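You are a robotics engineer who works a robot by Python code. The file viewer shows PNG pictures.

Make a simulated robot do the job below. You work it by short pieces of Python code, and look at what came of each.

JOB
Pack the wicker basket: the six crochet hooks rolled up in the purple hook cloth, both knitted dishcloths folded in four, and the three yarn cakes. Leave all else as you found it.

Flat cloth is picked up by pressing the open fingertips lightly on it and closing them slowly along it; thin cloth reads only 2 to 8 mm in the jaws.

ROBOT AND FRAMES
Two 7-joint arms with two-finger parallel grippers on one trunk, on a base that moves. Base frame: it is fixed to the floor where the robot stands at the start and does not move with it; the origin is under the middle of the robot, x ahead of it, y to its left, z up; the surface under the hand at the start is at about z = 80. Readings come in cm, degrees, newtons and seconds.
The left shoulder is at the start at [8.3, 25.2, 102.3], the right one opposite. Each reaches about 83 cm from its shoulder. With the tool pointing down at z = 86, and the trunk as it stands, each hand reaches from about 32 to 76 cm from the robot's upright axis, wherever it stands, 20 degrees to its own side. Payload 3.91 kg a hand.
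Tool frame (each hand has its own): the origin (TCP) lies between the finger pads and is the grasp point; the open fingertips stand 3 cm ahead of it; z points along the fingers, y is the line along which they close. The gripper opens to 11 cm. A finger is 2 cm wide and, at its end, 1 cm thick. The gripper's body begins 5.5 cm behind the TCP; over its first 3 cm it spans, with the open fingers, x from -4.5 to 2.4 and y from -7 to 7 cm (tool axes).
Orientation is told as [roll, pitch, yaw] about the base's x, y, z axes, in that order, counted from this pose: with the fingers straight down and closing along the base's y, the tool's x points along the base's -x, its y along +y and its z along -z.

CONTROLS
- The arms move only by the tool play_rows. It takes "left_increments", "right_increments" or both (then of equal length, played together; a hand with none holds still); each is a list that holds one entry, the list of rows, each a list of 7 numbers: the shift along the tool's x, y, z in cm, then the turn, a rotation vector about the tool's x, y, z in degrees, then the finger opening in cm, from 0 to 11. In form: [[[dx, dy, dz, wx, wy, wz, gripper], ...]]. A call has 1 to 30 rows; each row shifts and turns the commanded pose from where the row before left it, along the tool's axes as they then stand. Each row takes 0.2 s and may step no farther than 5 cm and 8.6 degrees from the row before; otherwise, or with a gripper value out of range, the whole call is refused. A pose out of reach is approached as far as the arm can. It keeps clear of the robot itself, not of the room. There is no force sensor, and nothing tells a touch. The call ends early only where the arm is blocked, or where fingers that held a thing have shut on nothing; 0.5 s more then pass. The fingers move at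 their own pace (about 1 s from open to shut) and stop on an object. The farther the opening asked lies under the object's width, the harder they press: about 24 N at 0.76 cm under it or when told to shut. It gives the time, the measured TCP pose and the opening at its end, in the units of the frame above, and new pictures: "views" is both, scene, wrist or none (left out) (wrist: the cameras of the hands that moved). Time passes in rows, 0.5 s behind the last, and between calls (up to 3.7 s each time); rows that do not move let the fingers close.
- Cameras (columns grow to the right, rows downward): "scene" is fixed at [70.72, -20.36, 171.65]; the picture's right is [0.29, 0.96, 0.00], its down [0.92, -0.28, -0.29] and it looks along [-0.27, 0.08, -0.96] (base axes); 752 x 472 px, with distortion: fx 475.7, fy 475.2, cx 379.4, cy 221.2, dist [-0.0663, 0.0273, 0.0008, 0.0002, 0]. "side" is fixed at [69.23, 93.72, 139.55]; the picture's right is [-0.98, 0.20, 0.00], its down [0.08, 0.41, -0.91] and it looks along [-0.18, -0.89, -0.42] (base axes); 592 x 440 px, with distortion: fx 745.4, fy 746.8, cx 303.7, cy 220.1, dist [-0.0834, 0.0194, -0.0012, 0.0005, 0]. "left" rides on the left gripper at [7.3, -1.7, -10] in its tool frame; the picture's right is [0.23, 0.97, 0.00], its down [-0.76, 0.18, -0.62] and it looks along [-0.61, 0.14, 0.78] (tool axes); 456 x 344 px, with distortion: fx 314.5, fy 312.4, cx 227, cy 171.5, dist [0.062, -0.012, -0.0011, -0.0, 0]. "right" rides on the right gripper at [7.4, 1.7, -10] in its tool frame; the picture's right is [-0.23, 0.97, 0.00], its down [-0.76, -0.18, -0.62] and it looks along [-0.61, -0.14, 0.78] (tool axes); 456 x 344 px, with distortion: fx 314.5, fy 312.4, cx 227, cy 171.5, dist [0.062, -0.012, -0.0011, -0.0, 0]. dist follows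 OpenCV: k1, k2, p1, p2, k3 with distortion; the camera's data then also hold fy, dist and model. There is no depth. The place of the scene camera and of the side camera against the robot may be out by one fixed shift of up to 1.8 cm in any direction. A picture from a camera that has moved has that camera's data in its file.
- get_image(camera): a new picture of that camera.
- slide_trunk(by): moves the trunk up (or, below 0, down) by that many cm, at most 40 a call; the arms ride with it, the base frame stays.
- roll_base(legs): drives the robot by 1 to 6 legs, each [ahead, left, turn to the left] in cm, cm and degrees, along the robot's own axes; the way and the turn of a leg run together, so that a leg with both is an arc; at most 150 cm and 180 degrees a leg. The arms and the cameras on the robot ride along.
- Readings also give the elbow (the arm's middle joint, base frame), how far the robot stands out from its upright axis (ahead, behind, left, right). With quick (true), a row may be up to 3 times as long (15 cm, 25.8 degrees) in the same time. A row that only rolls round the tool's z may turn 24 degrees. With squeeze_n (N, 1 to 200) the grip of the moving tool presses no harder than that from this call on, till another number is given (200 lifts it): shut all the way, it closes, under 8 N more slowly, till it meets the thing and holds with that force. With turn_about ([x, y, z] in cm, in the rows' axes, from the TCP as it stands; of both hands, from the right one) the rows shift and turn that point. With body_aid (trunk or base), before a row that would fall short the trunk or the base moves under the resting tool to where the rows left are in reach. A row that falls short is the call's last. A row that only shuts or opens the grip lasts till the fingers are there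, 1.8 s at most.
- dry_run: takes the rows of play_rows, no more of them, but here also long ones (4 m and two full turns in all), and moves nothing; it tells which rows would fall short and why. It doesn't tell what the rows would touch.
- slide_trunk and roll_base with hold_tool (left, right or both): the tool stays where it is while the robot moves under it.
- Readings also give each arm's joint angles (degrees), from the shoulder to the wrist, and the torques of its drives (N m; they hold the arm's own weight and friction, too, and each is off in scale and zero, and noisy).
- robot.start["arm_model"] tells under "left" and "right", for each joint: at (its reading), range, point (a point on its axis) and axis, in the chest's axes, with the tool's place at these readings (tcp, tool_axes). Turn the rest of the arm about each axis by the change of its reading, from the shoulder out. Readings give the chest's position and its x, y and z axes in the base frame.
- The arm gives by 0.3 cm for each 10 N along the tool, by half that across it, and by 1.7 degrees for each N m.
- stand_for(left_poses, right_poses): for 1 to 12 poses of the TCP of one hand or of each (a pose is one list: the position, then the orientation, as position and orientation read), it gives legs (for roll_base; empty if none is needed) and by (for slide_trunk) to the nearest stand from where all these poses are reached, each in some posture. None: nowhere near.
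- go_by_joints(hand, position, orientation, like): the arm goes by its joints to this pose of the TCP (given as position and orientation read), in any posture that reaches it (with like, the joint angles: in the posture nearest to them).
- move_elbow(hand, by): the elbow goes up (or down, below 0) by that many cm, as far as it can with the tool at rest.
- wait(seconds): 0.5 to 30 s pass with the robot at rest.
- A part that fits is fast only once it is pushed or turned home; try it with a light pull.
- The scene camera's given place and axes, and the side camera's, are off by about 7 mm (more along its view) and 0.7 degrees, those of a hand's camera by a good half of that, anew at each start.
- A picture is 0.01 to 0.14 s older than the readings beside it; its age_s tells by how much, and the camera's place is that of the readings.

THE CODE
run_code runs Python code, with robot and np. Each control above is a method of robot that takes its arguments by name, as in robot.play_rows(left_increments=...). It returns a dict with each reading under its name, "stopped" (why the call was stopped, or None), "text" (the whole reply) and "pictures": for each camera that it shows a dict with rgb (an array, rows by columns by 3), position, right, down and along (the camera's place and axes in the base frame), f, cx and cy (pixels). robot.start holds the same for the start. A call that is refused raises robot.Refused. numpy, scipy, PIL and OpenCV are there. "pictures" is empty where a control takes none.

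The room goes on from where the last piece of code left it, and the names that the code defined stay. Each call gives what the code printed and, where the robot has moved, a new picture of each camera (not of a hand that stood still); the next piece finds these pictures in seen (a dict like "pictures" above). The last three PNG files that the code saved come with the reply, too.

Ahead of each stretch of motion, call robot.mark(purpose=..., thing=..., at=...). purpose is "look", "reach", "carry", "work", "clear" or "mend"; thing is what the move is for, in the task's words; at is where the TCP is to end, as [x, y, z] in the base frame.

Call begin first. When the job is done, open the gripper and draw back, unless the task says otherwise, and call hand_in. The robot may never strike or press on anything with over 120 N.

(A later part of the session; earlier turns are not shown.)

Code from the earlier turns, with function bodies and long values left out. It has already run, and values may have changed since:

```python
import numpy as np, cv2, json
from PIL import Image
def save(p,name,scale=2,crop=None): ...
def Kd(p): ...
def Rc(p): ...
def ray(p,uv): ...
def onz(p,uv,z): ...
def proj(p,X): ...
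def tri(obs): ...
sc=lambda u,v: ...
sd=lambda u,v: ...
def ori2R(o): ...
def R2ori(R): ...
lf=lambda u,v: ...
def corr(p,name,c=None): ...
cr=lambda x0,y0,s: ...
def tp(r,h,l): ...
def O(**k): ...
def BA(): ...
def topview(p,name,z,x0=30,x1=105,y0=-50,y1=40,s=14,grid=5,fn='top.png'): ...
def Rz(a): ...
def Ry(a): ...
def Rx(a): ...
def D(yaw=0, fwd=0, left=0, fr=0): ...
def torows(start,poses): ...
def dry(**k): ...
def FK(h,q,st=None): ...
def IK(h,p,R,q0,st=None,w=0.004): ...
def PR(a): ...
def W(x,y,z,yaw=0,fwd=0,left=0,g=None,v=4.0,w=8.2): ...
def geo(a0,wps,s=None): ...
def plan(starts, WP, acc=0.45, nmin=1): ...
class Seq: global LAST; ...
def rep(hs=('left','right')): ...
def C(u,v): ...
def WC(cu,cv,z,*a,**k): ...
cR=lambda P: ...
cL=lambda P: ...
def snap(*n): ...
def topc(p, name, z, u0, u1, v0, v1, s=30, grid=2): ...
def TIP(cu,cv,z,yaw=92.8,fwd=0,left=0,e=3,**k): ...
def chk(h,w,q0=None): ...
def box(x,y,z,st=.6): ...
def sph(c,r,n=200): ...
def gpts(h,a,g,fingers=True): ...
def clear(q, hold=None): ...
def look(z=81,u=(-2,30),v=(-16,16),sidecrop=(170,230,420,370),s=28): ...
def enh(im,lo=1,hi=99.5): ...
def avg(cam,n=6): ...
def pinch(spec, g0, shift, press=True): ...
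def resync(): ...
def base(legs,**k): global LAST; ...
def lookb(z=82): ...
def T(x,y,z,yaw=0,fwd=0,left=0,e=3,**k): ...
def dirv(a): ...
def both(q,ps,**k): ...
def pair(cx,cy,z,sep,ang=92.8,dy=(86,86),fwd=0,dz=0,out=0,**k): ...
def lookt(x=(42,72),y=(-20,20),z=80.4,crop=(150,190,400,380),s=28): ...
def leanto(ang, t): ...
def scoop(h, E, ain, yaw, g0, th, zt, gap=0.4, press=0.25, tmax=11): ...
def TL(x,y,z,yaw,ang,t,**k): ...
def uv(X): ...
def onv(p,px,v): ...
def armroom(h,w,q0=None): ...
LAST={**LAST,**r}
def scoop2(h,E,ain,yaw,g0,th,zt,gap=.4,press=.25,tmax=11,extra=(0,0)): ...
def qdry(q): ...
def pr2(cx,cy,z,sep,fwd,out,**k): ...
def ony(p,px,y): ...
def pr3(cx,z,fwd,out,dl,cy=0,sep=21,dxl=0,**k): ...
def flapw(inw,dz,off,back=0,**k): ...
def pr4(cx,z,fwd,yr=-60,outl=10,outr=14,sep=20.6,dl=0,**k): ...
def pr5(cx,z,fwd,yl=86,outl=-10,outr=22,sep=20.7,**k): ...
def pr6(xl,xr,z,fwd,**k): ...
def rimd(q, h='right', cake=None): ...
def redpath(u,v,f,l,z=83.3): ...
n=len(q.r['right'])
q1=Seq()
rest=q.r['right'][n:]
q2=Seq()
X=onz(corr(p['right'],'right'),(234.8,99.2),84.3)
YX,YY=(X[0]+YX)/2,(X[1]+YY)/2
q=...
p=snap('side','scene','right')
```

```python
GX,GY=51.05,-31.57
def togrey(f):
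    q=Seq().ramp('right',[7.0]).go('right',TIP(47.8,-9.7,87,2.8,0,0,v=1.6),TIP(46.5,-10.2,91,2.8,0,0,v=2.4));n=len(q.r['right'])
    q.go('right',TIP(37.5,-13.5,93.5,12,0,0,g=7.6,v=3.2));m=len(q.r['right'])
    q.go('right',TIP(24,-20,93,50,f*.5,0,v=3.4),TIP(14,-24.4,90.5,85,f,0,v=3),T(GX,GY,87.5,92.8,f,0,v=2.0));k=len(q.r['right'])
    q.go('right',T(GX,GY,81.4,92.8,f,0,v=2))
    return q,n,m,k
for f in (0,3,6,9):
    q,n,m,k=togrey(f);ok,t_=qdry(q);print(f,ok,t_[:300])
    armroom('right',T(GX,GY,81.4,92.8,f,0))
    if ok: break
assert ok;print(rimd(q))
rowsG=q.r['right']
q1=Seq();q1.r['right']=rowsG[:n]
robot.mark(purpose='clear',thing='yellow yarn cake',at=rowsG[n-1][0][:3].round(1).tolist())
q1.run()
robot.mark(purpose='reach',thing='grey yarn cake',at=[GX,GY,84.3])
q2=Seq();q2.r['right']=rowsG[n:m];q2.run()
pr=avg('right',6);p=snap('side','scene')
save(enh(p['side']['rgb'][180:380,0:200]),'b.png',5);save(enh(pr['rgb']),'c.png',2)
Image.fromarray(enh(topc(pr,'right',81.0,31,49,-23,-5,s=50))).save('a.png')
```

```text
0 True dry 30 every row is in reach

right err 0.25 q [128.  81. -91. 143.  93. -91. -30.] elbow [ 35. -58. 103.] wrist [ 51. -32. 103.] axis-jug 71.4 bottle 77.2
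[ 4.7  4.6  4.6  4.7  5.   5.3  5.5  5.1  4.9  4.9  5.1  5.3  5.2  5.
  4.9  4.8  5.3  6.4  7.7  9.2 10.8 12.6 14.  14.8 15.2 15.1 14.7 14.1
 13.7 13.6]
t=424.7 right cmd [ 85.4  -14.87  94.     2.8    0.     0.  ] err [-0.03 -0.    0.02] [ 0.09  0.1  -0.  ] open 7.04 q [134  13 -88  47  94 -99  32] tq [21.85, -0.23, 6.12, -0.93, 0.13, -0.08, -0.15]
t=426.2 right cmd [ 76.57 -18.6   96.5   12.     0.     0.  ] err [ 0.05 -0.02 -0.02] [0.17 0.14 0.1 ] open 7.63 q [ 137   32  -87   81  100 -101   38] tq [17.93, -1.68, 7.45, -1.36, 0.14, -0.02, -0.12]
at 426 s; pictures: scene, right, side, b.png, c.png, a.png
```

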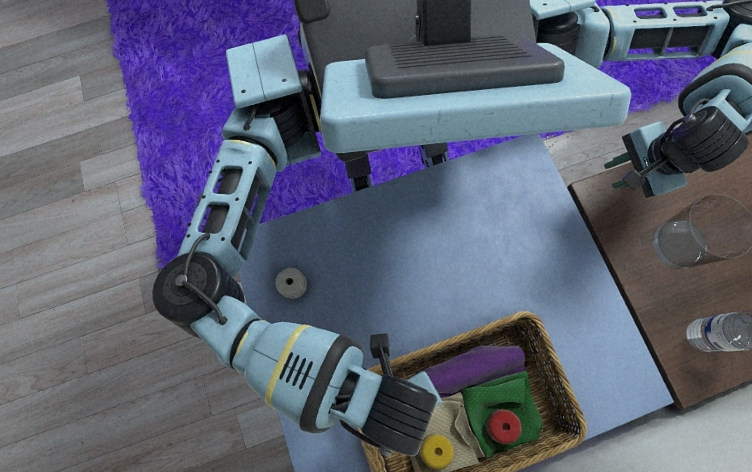

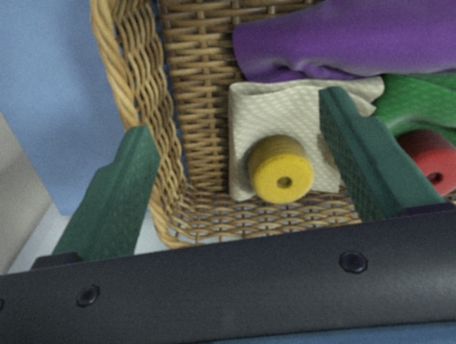

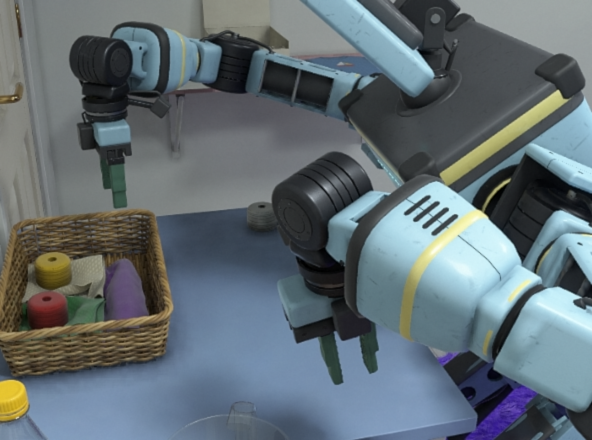

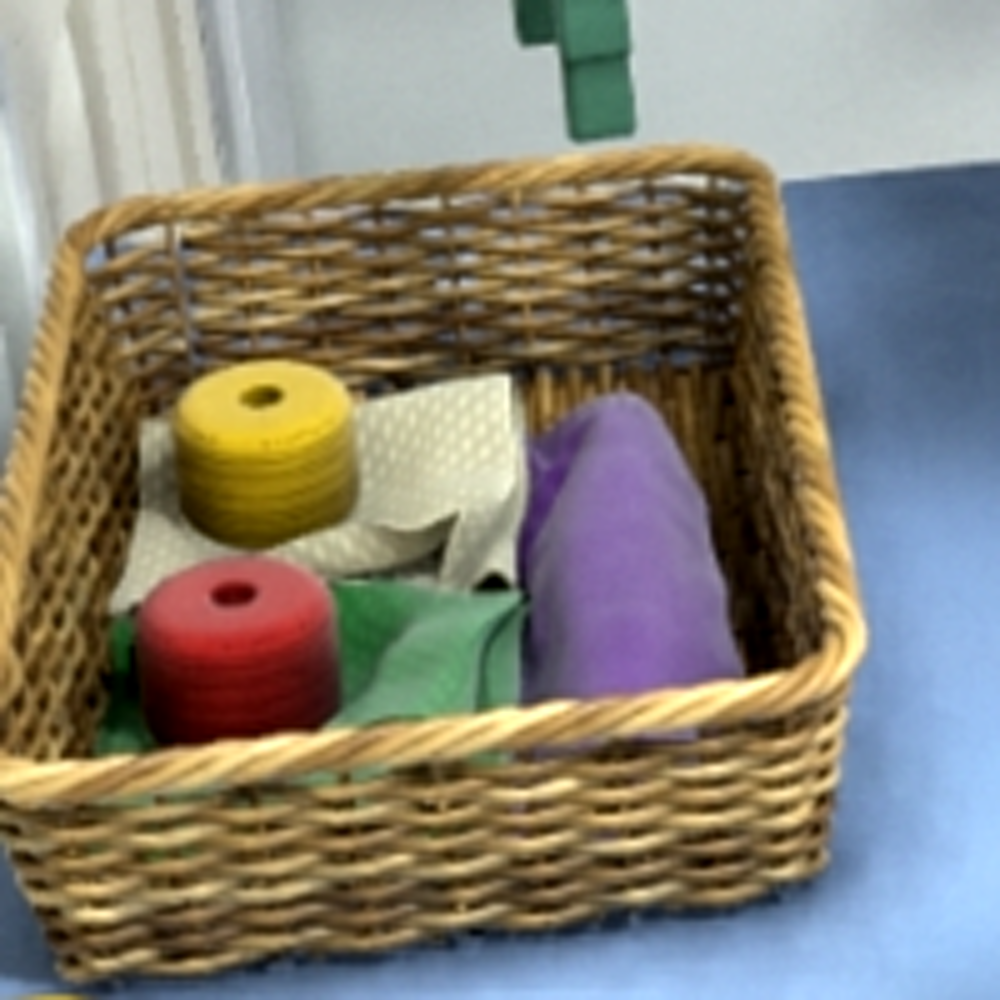

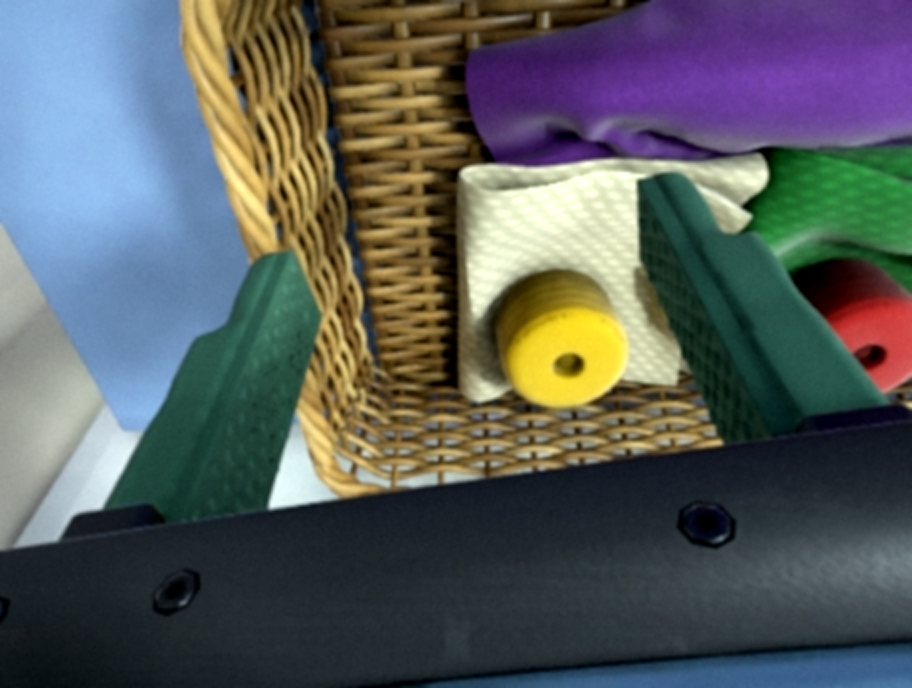

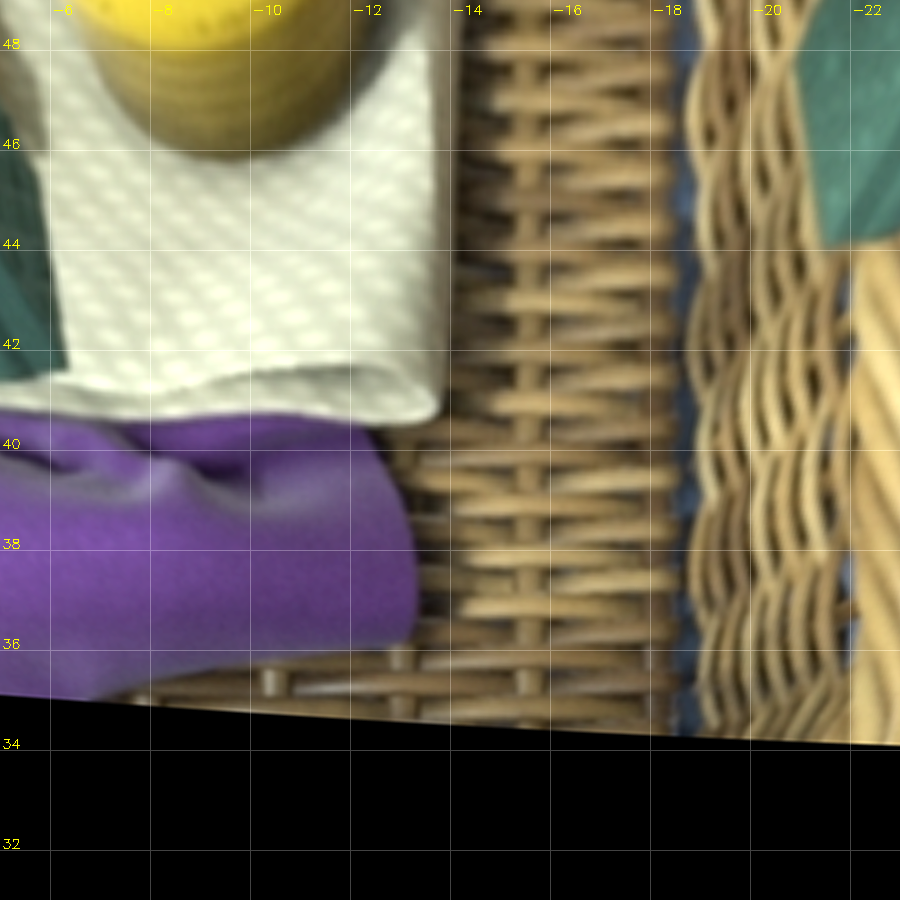

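```python
f=3
q=Seq().go('right',TIP(24,-20,93,50,f*.5,0,v=3.4),TIP(14,-24.4,90.5,85,f,0,v=3),T(GX,GY,87.5,92.8,f,0,v=2.0))
assert q.dry();q.run()
pr=avg('right',3);save(enh(pr['rgb']),'c.png',2)
print(proj(corr(pr,'right'),[GX,GY,84.3]))
```

```text
dry 13 every row is in reach
t=429.2 right cmd [ 51.21 -31.56  90.5   92.8    3.     0.  ] err [-0.03  0.    0.05] [-0.2  -0.01  0.1 ] open 7.63 q [ 130   78  -79  140  106 -101  -29] tq [8.15, -1.68, 6.12, -2.01, 0.11, -0.19, -0.07]
[[227.6   94.96]]
at 429 s; pictures: scene, right, side, c.png
```

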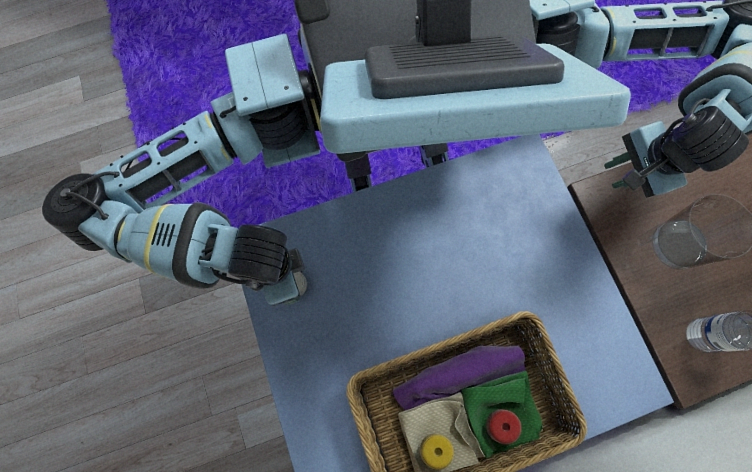

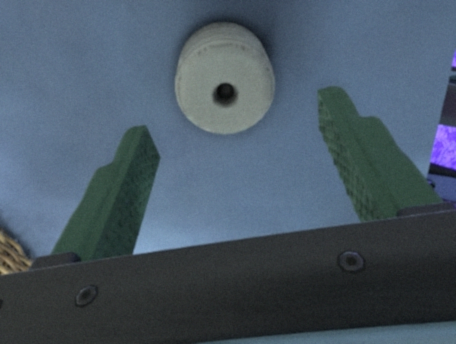

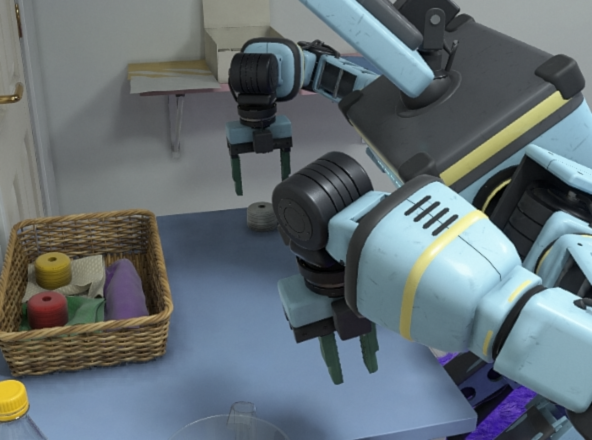

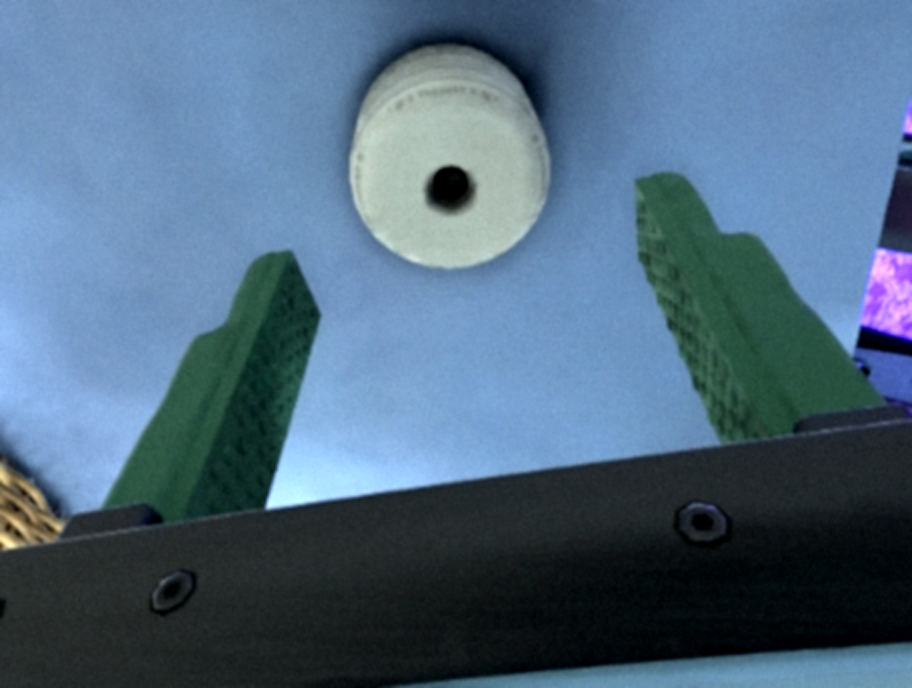

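```python
X=onz(corr(pr,'right'),(225.0,94.4),84.3);print(X)
GX,GY=X[0]-.05,X[1]
q=Seq().go('right',T(GX,GY,84.2,92.8,f,0,v=2.0),T(GX,GY,81.7,92.8,f,0,v=1.4));assert q.dry()
q.run()
Seq().ramp('right',[4.0,4.0]).run(squeeze_n=7)
assert 5.1<LAST['right_opening']<5.9
q=Seq().go('right',T(GX+.2,GY+.1,85.5,92.8,f,0,v=2.0),TIP(16,-23.5,90.5,92.8,f,0,v=2.8),TIP(25,-20,93.4,92.8,f,0,v=3),TIP(35,-16.3,93.0,92.8,f,0,v=2.8),TIP(38.4,-15.6,90.6,92.8,f,0,v=1.8),TIP(38.5,-15.7,87.2,92.8,f,0,v=1.4))
print(rimd(q,cake=1.7));assert q.dry() and rimd(q,cake=1.7).min()>.5
robot.mark(purpose='carry',thing='grey yarn cake to the basket',at=[*C(38.6,-15.9).round(1).tolist(),85.4])
q.run(squeeze_n=7)
pr=avg('right',4);p=snap('side','scene')
save(enh(p['side']['rgb'][180:380,0:200]),'b.png',5);save(enh(pr['rgb']),'c.png',2)
```

```text
[ 51.18 -31.63  84.3 ]
dry 5 every row is in reach
t=430.6 right cmd [ 51.29 -31.62  84.7   92.8    3.     0.  ] err [0.05 0.02 0.09] [-0.3   0.09 -0.  ] open 7.63 q [122  79 -84 141  95 -94 -30] tq [7.33, 0.51, 5.99, -0.08, -0.04, 0.05, -0.08]
t=432.8 right cmd [ 51.29 -31.62  84.7   92.8    3.     0.  ] err [0.03 0.03 0.08] [-0.3   0.09 -0.  ] open 5.42 q [122  79 -84 141  95 -94 -30] tq [7.89, 0.61, 6.19, -0.21, 0.03, -0.03, -0.07]
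[13.3 13.7 14.2 13.8 12.1 10.   8.   6.2  4.2  3.1  3.   3.   2.9  2.3
  1.4  0.8  0.8  0.8]
dry 18 every row is in reach
t=436.8 right cmd [ 77.84 -20.74  90.2   92.8    3.     0.  ] err [-0.03 -0.01 -0.02] [-0.21  0.19 -0.  ] open 5.42 q [131  33 -89  79  97 -98 -46] tq [19.28, -0.06, 8.22, -0.51, -0.04, -0.06, -0.07]
at 437 s; pictures: scene, right, side, b.png, c.png
```

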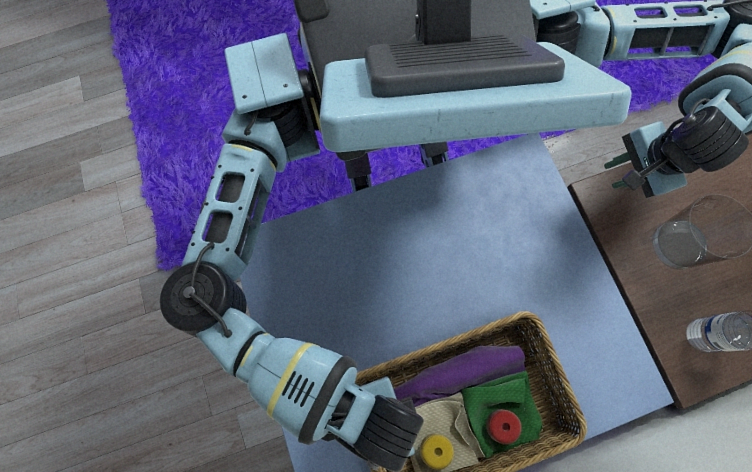

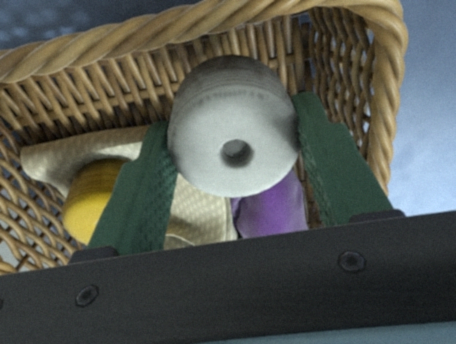

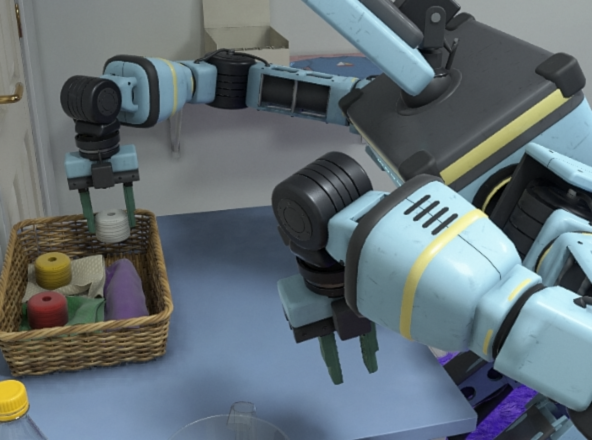

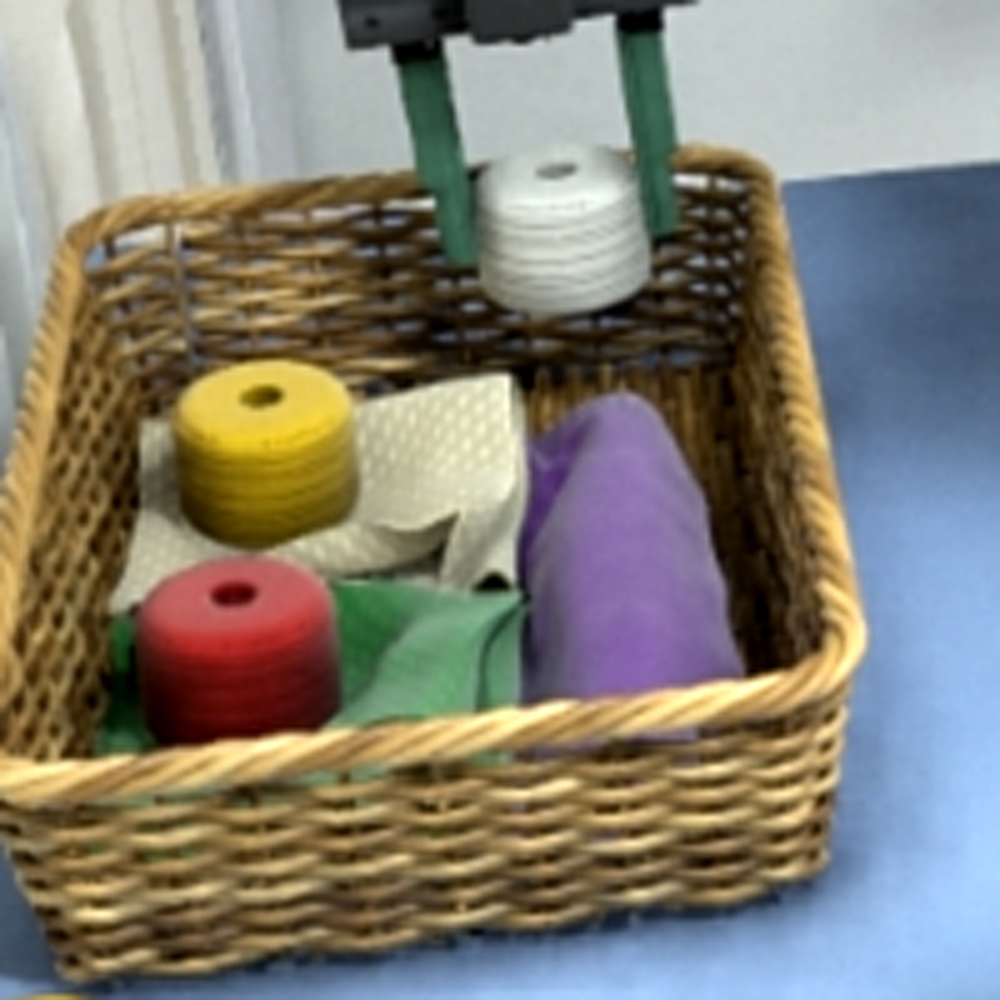

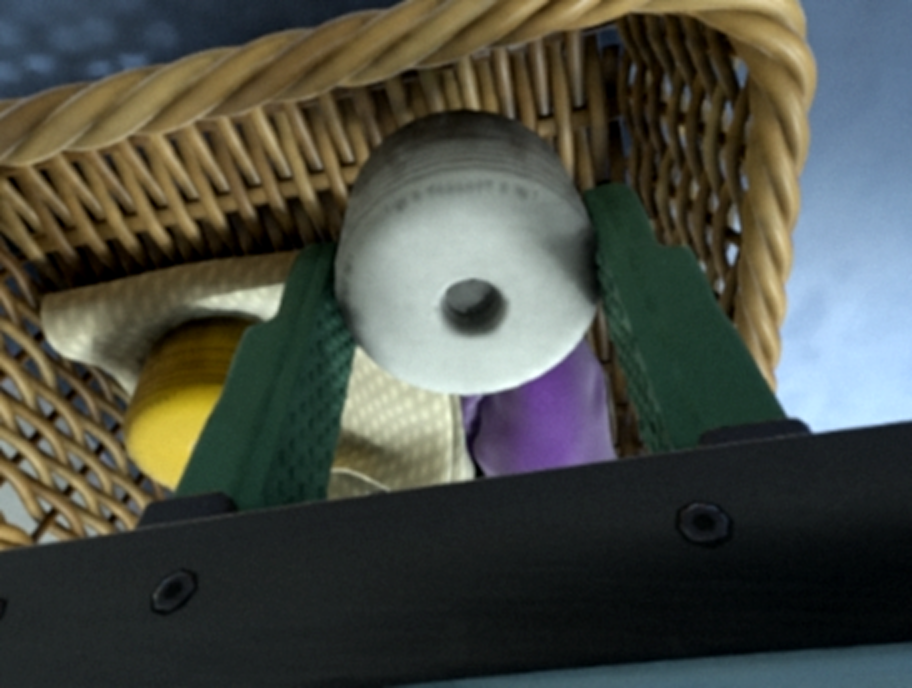

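```python
X=uv(onz(corr(pr,'right'),(236.3,152.8),89.75));print('cake',X)
dv=X[1]-(-15.7);print(dv)
vv=-15.95-np.clip(dv,-.3,.3)
q=Seq().go('right',TIP(38.45,vv-.05,85,92.8,f,0,v=1.0),TIP(38.45,vv,82.45,92.8,f,0,v=.7));assert q.dry()
print(rimd(q,cake=1.7))
q.run(squeeze_n=7)
pr=avg('right',4);p=snap('side','scene')
save(enh(p['side']['rgb'][180:380,0:200]),'b.png',5);save(enh(pr['rgb']),'c.png',2)
```

```text
cake [ 38.4 -15.9  89.8]
-0.20000000000000107
dry 7 every row is in reach
[0.7 0.8 0.7 0.9 1.3 1.7 1.8]
t=438.4 right cmd [ 77.79 -20.8   85.45  92.8    3.     0.  ] err [0.06 0.01 0.18] [-0.3   0.09 -0.1 ] open 5.42 q [126  33 -90  80  94 -94 -46] tq [17.72, -1.14, 7.6, -0.52, 0.12, 0.22, -0.08]
at 439 s; pictures: scene, right, side, b.png, c.png
```

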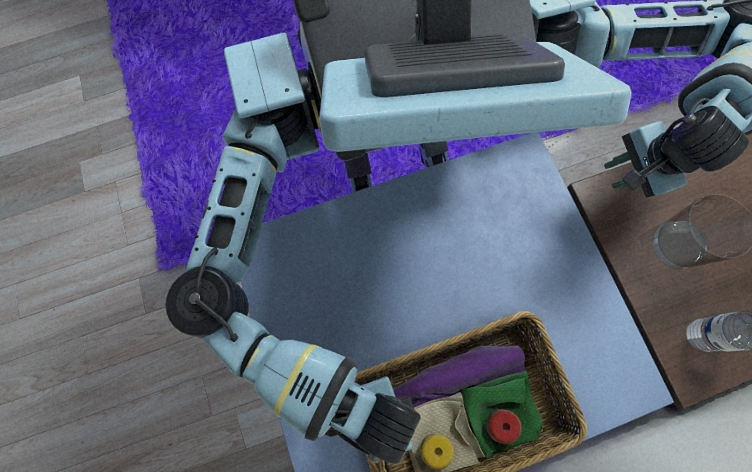

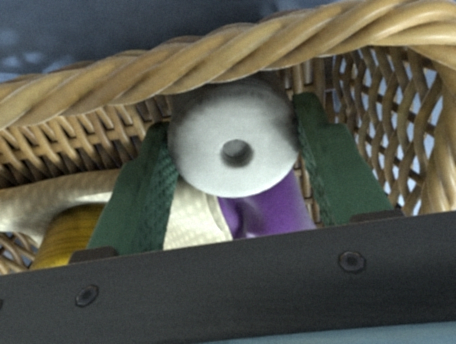

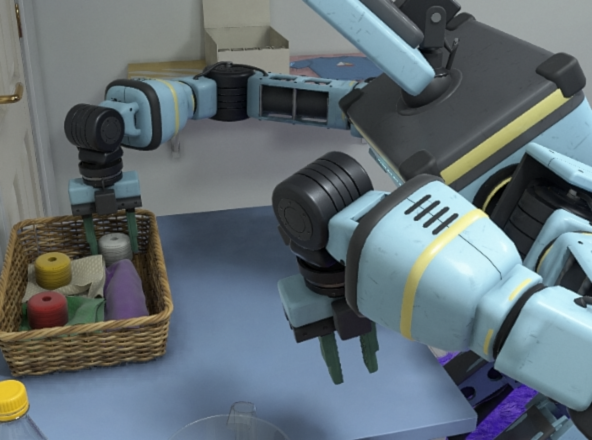

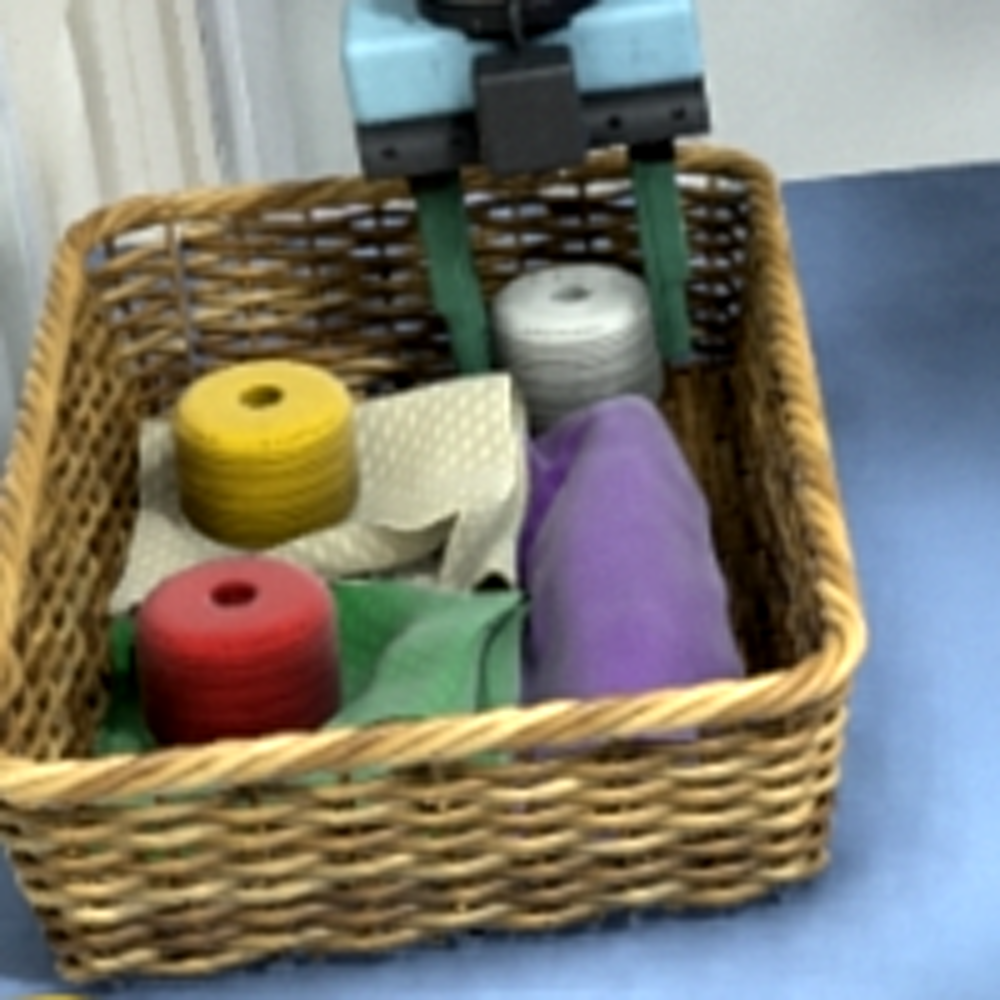

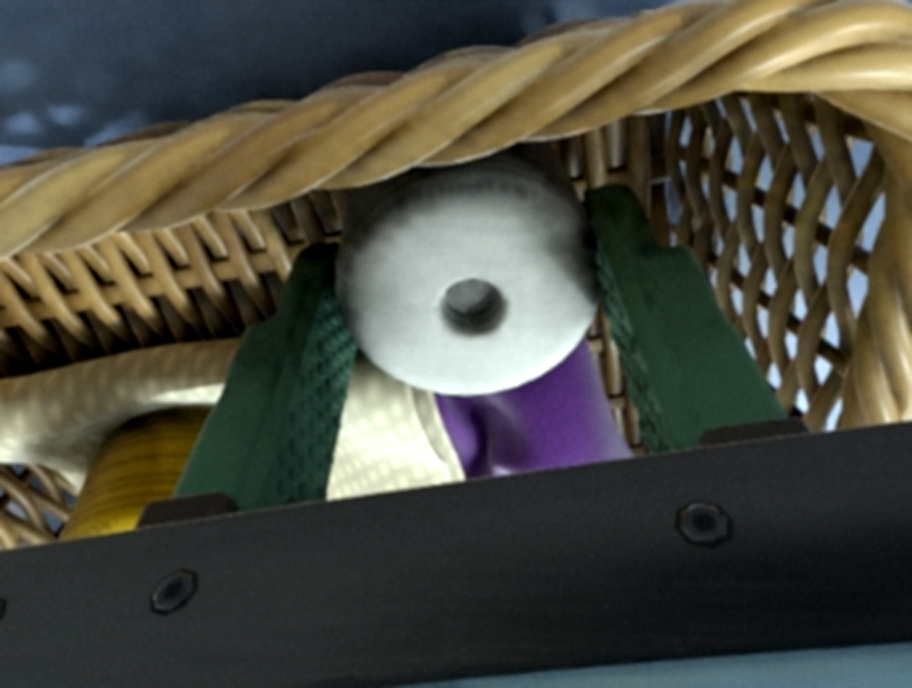

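```python
q=Seq().ramp('right',[6.3]).go('right',TIP(38.65,vv,86.5,92.8,f,0,v=1.4),TIP(38.5,vv-.2,91.5,92.8,f,0,v=2.4),TIP(32,-19,96,92.8,f,0,g=8,v=3),TIP(22,-23,97.5,92.8,f,0,v=2.8))
print(rimd(q));assert q.dry()
robot.mark(purpose='clear',thing='grey yarn cake and the packed basket',at=q.r['right'][-1][0][:3].round(1).tolist())
q.run()
ps={k:avg(k,6) for k in ['side','scene']}
save(enh(ps['side']['rgb'][180:380,0:200]),'b.png',5)
Image.fromarray(enh(topc(ps['scene'],'scene',82,29,57,-22,16,s=28))).save('a.png')
s0=robot.start['pictures']
Image.fromarray(np.vstack([s0['scene']['rgb'],ps['scene']['rgb']])).resize((1128,1416),Image.BICUBIC).save('c.png')
```

```text
[ 1.4  1.4  1.5  1.5  1.9  2.6  3.9  5.5  6.5  7.3  7.8  8.3  8.9  9.8
 10.2]
dry 15 every row is in reach
t=442.6 right cmd [ 61.71 -28.84 100.5   92.8    3.     0.  ] err [0.07 0.04 0.05] [-0.3  -0.01  0.  ] open 8.02 q [ 147   58  -87  112  112 -108  -35] tq [12.48, -3.2, 7.11, -2.29, 0.13, -0.14, -0.1]
at 443 s; pictures: scene, right, side, b.png, a.png, c.png
```

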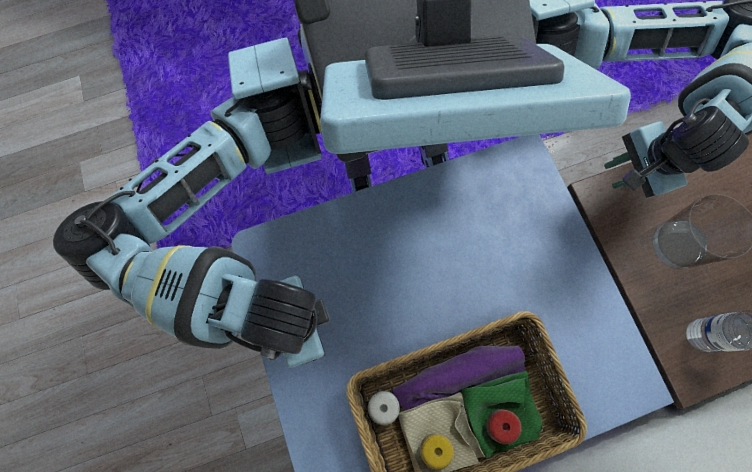

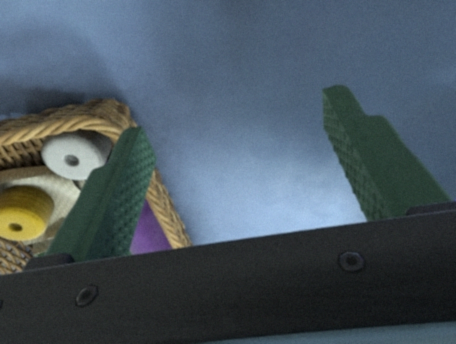

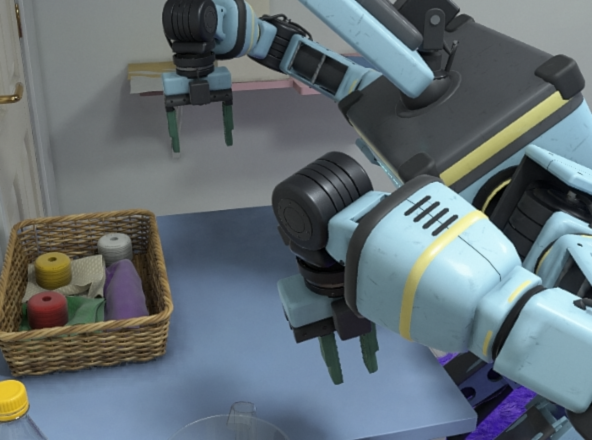

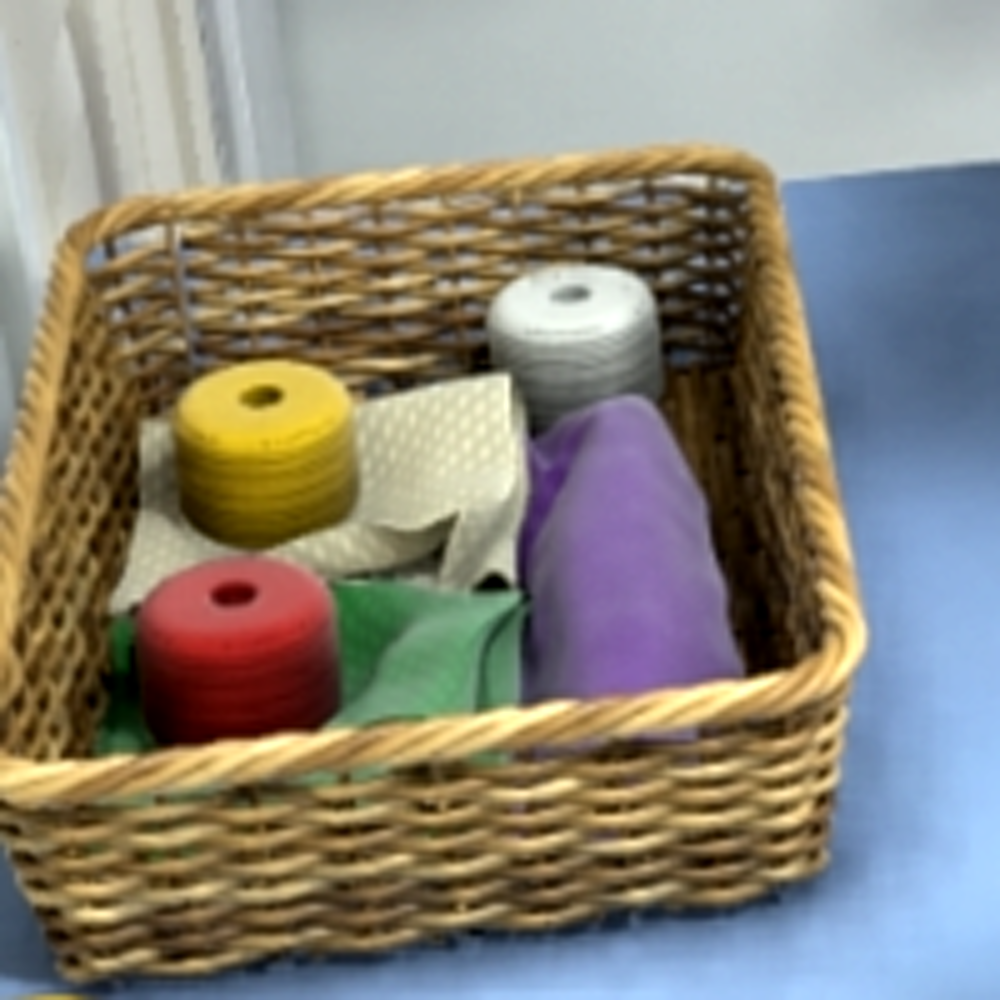

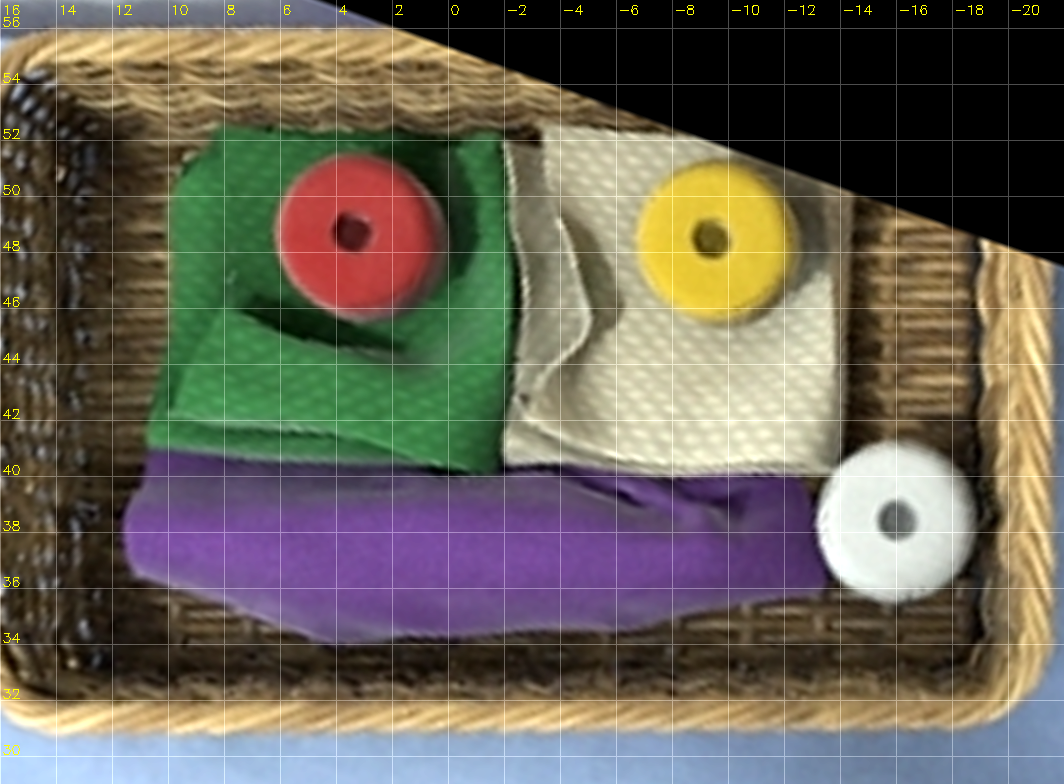

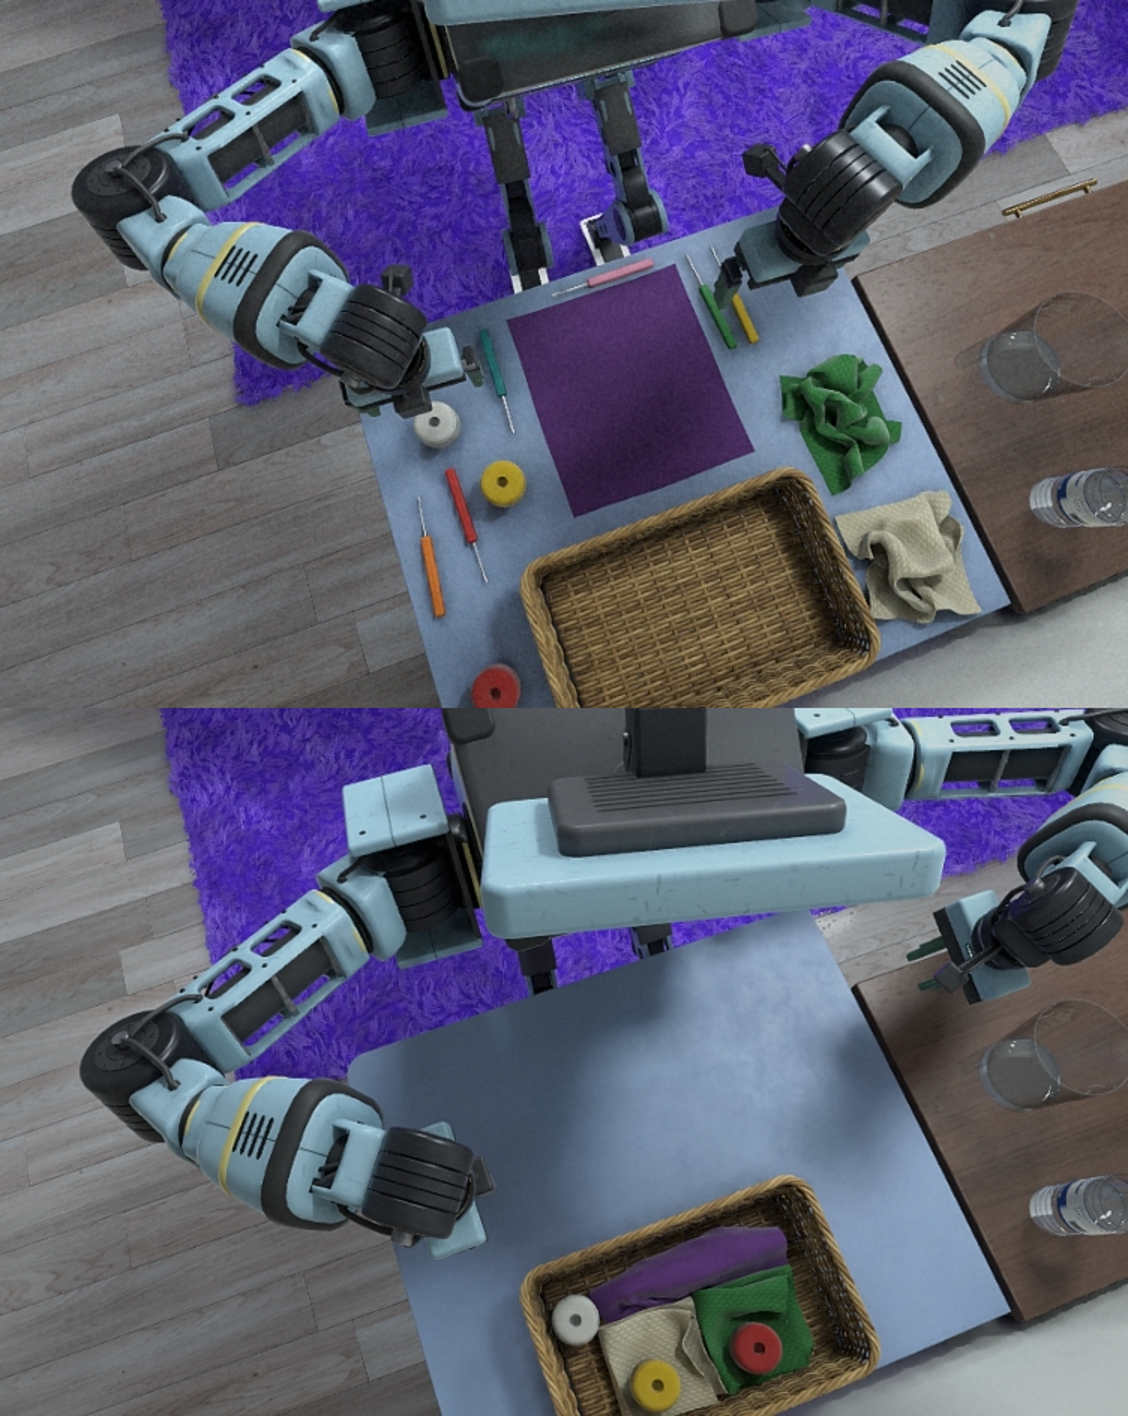

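Request:
hand_in()

```text
Handed in.
```

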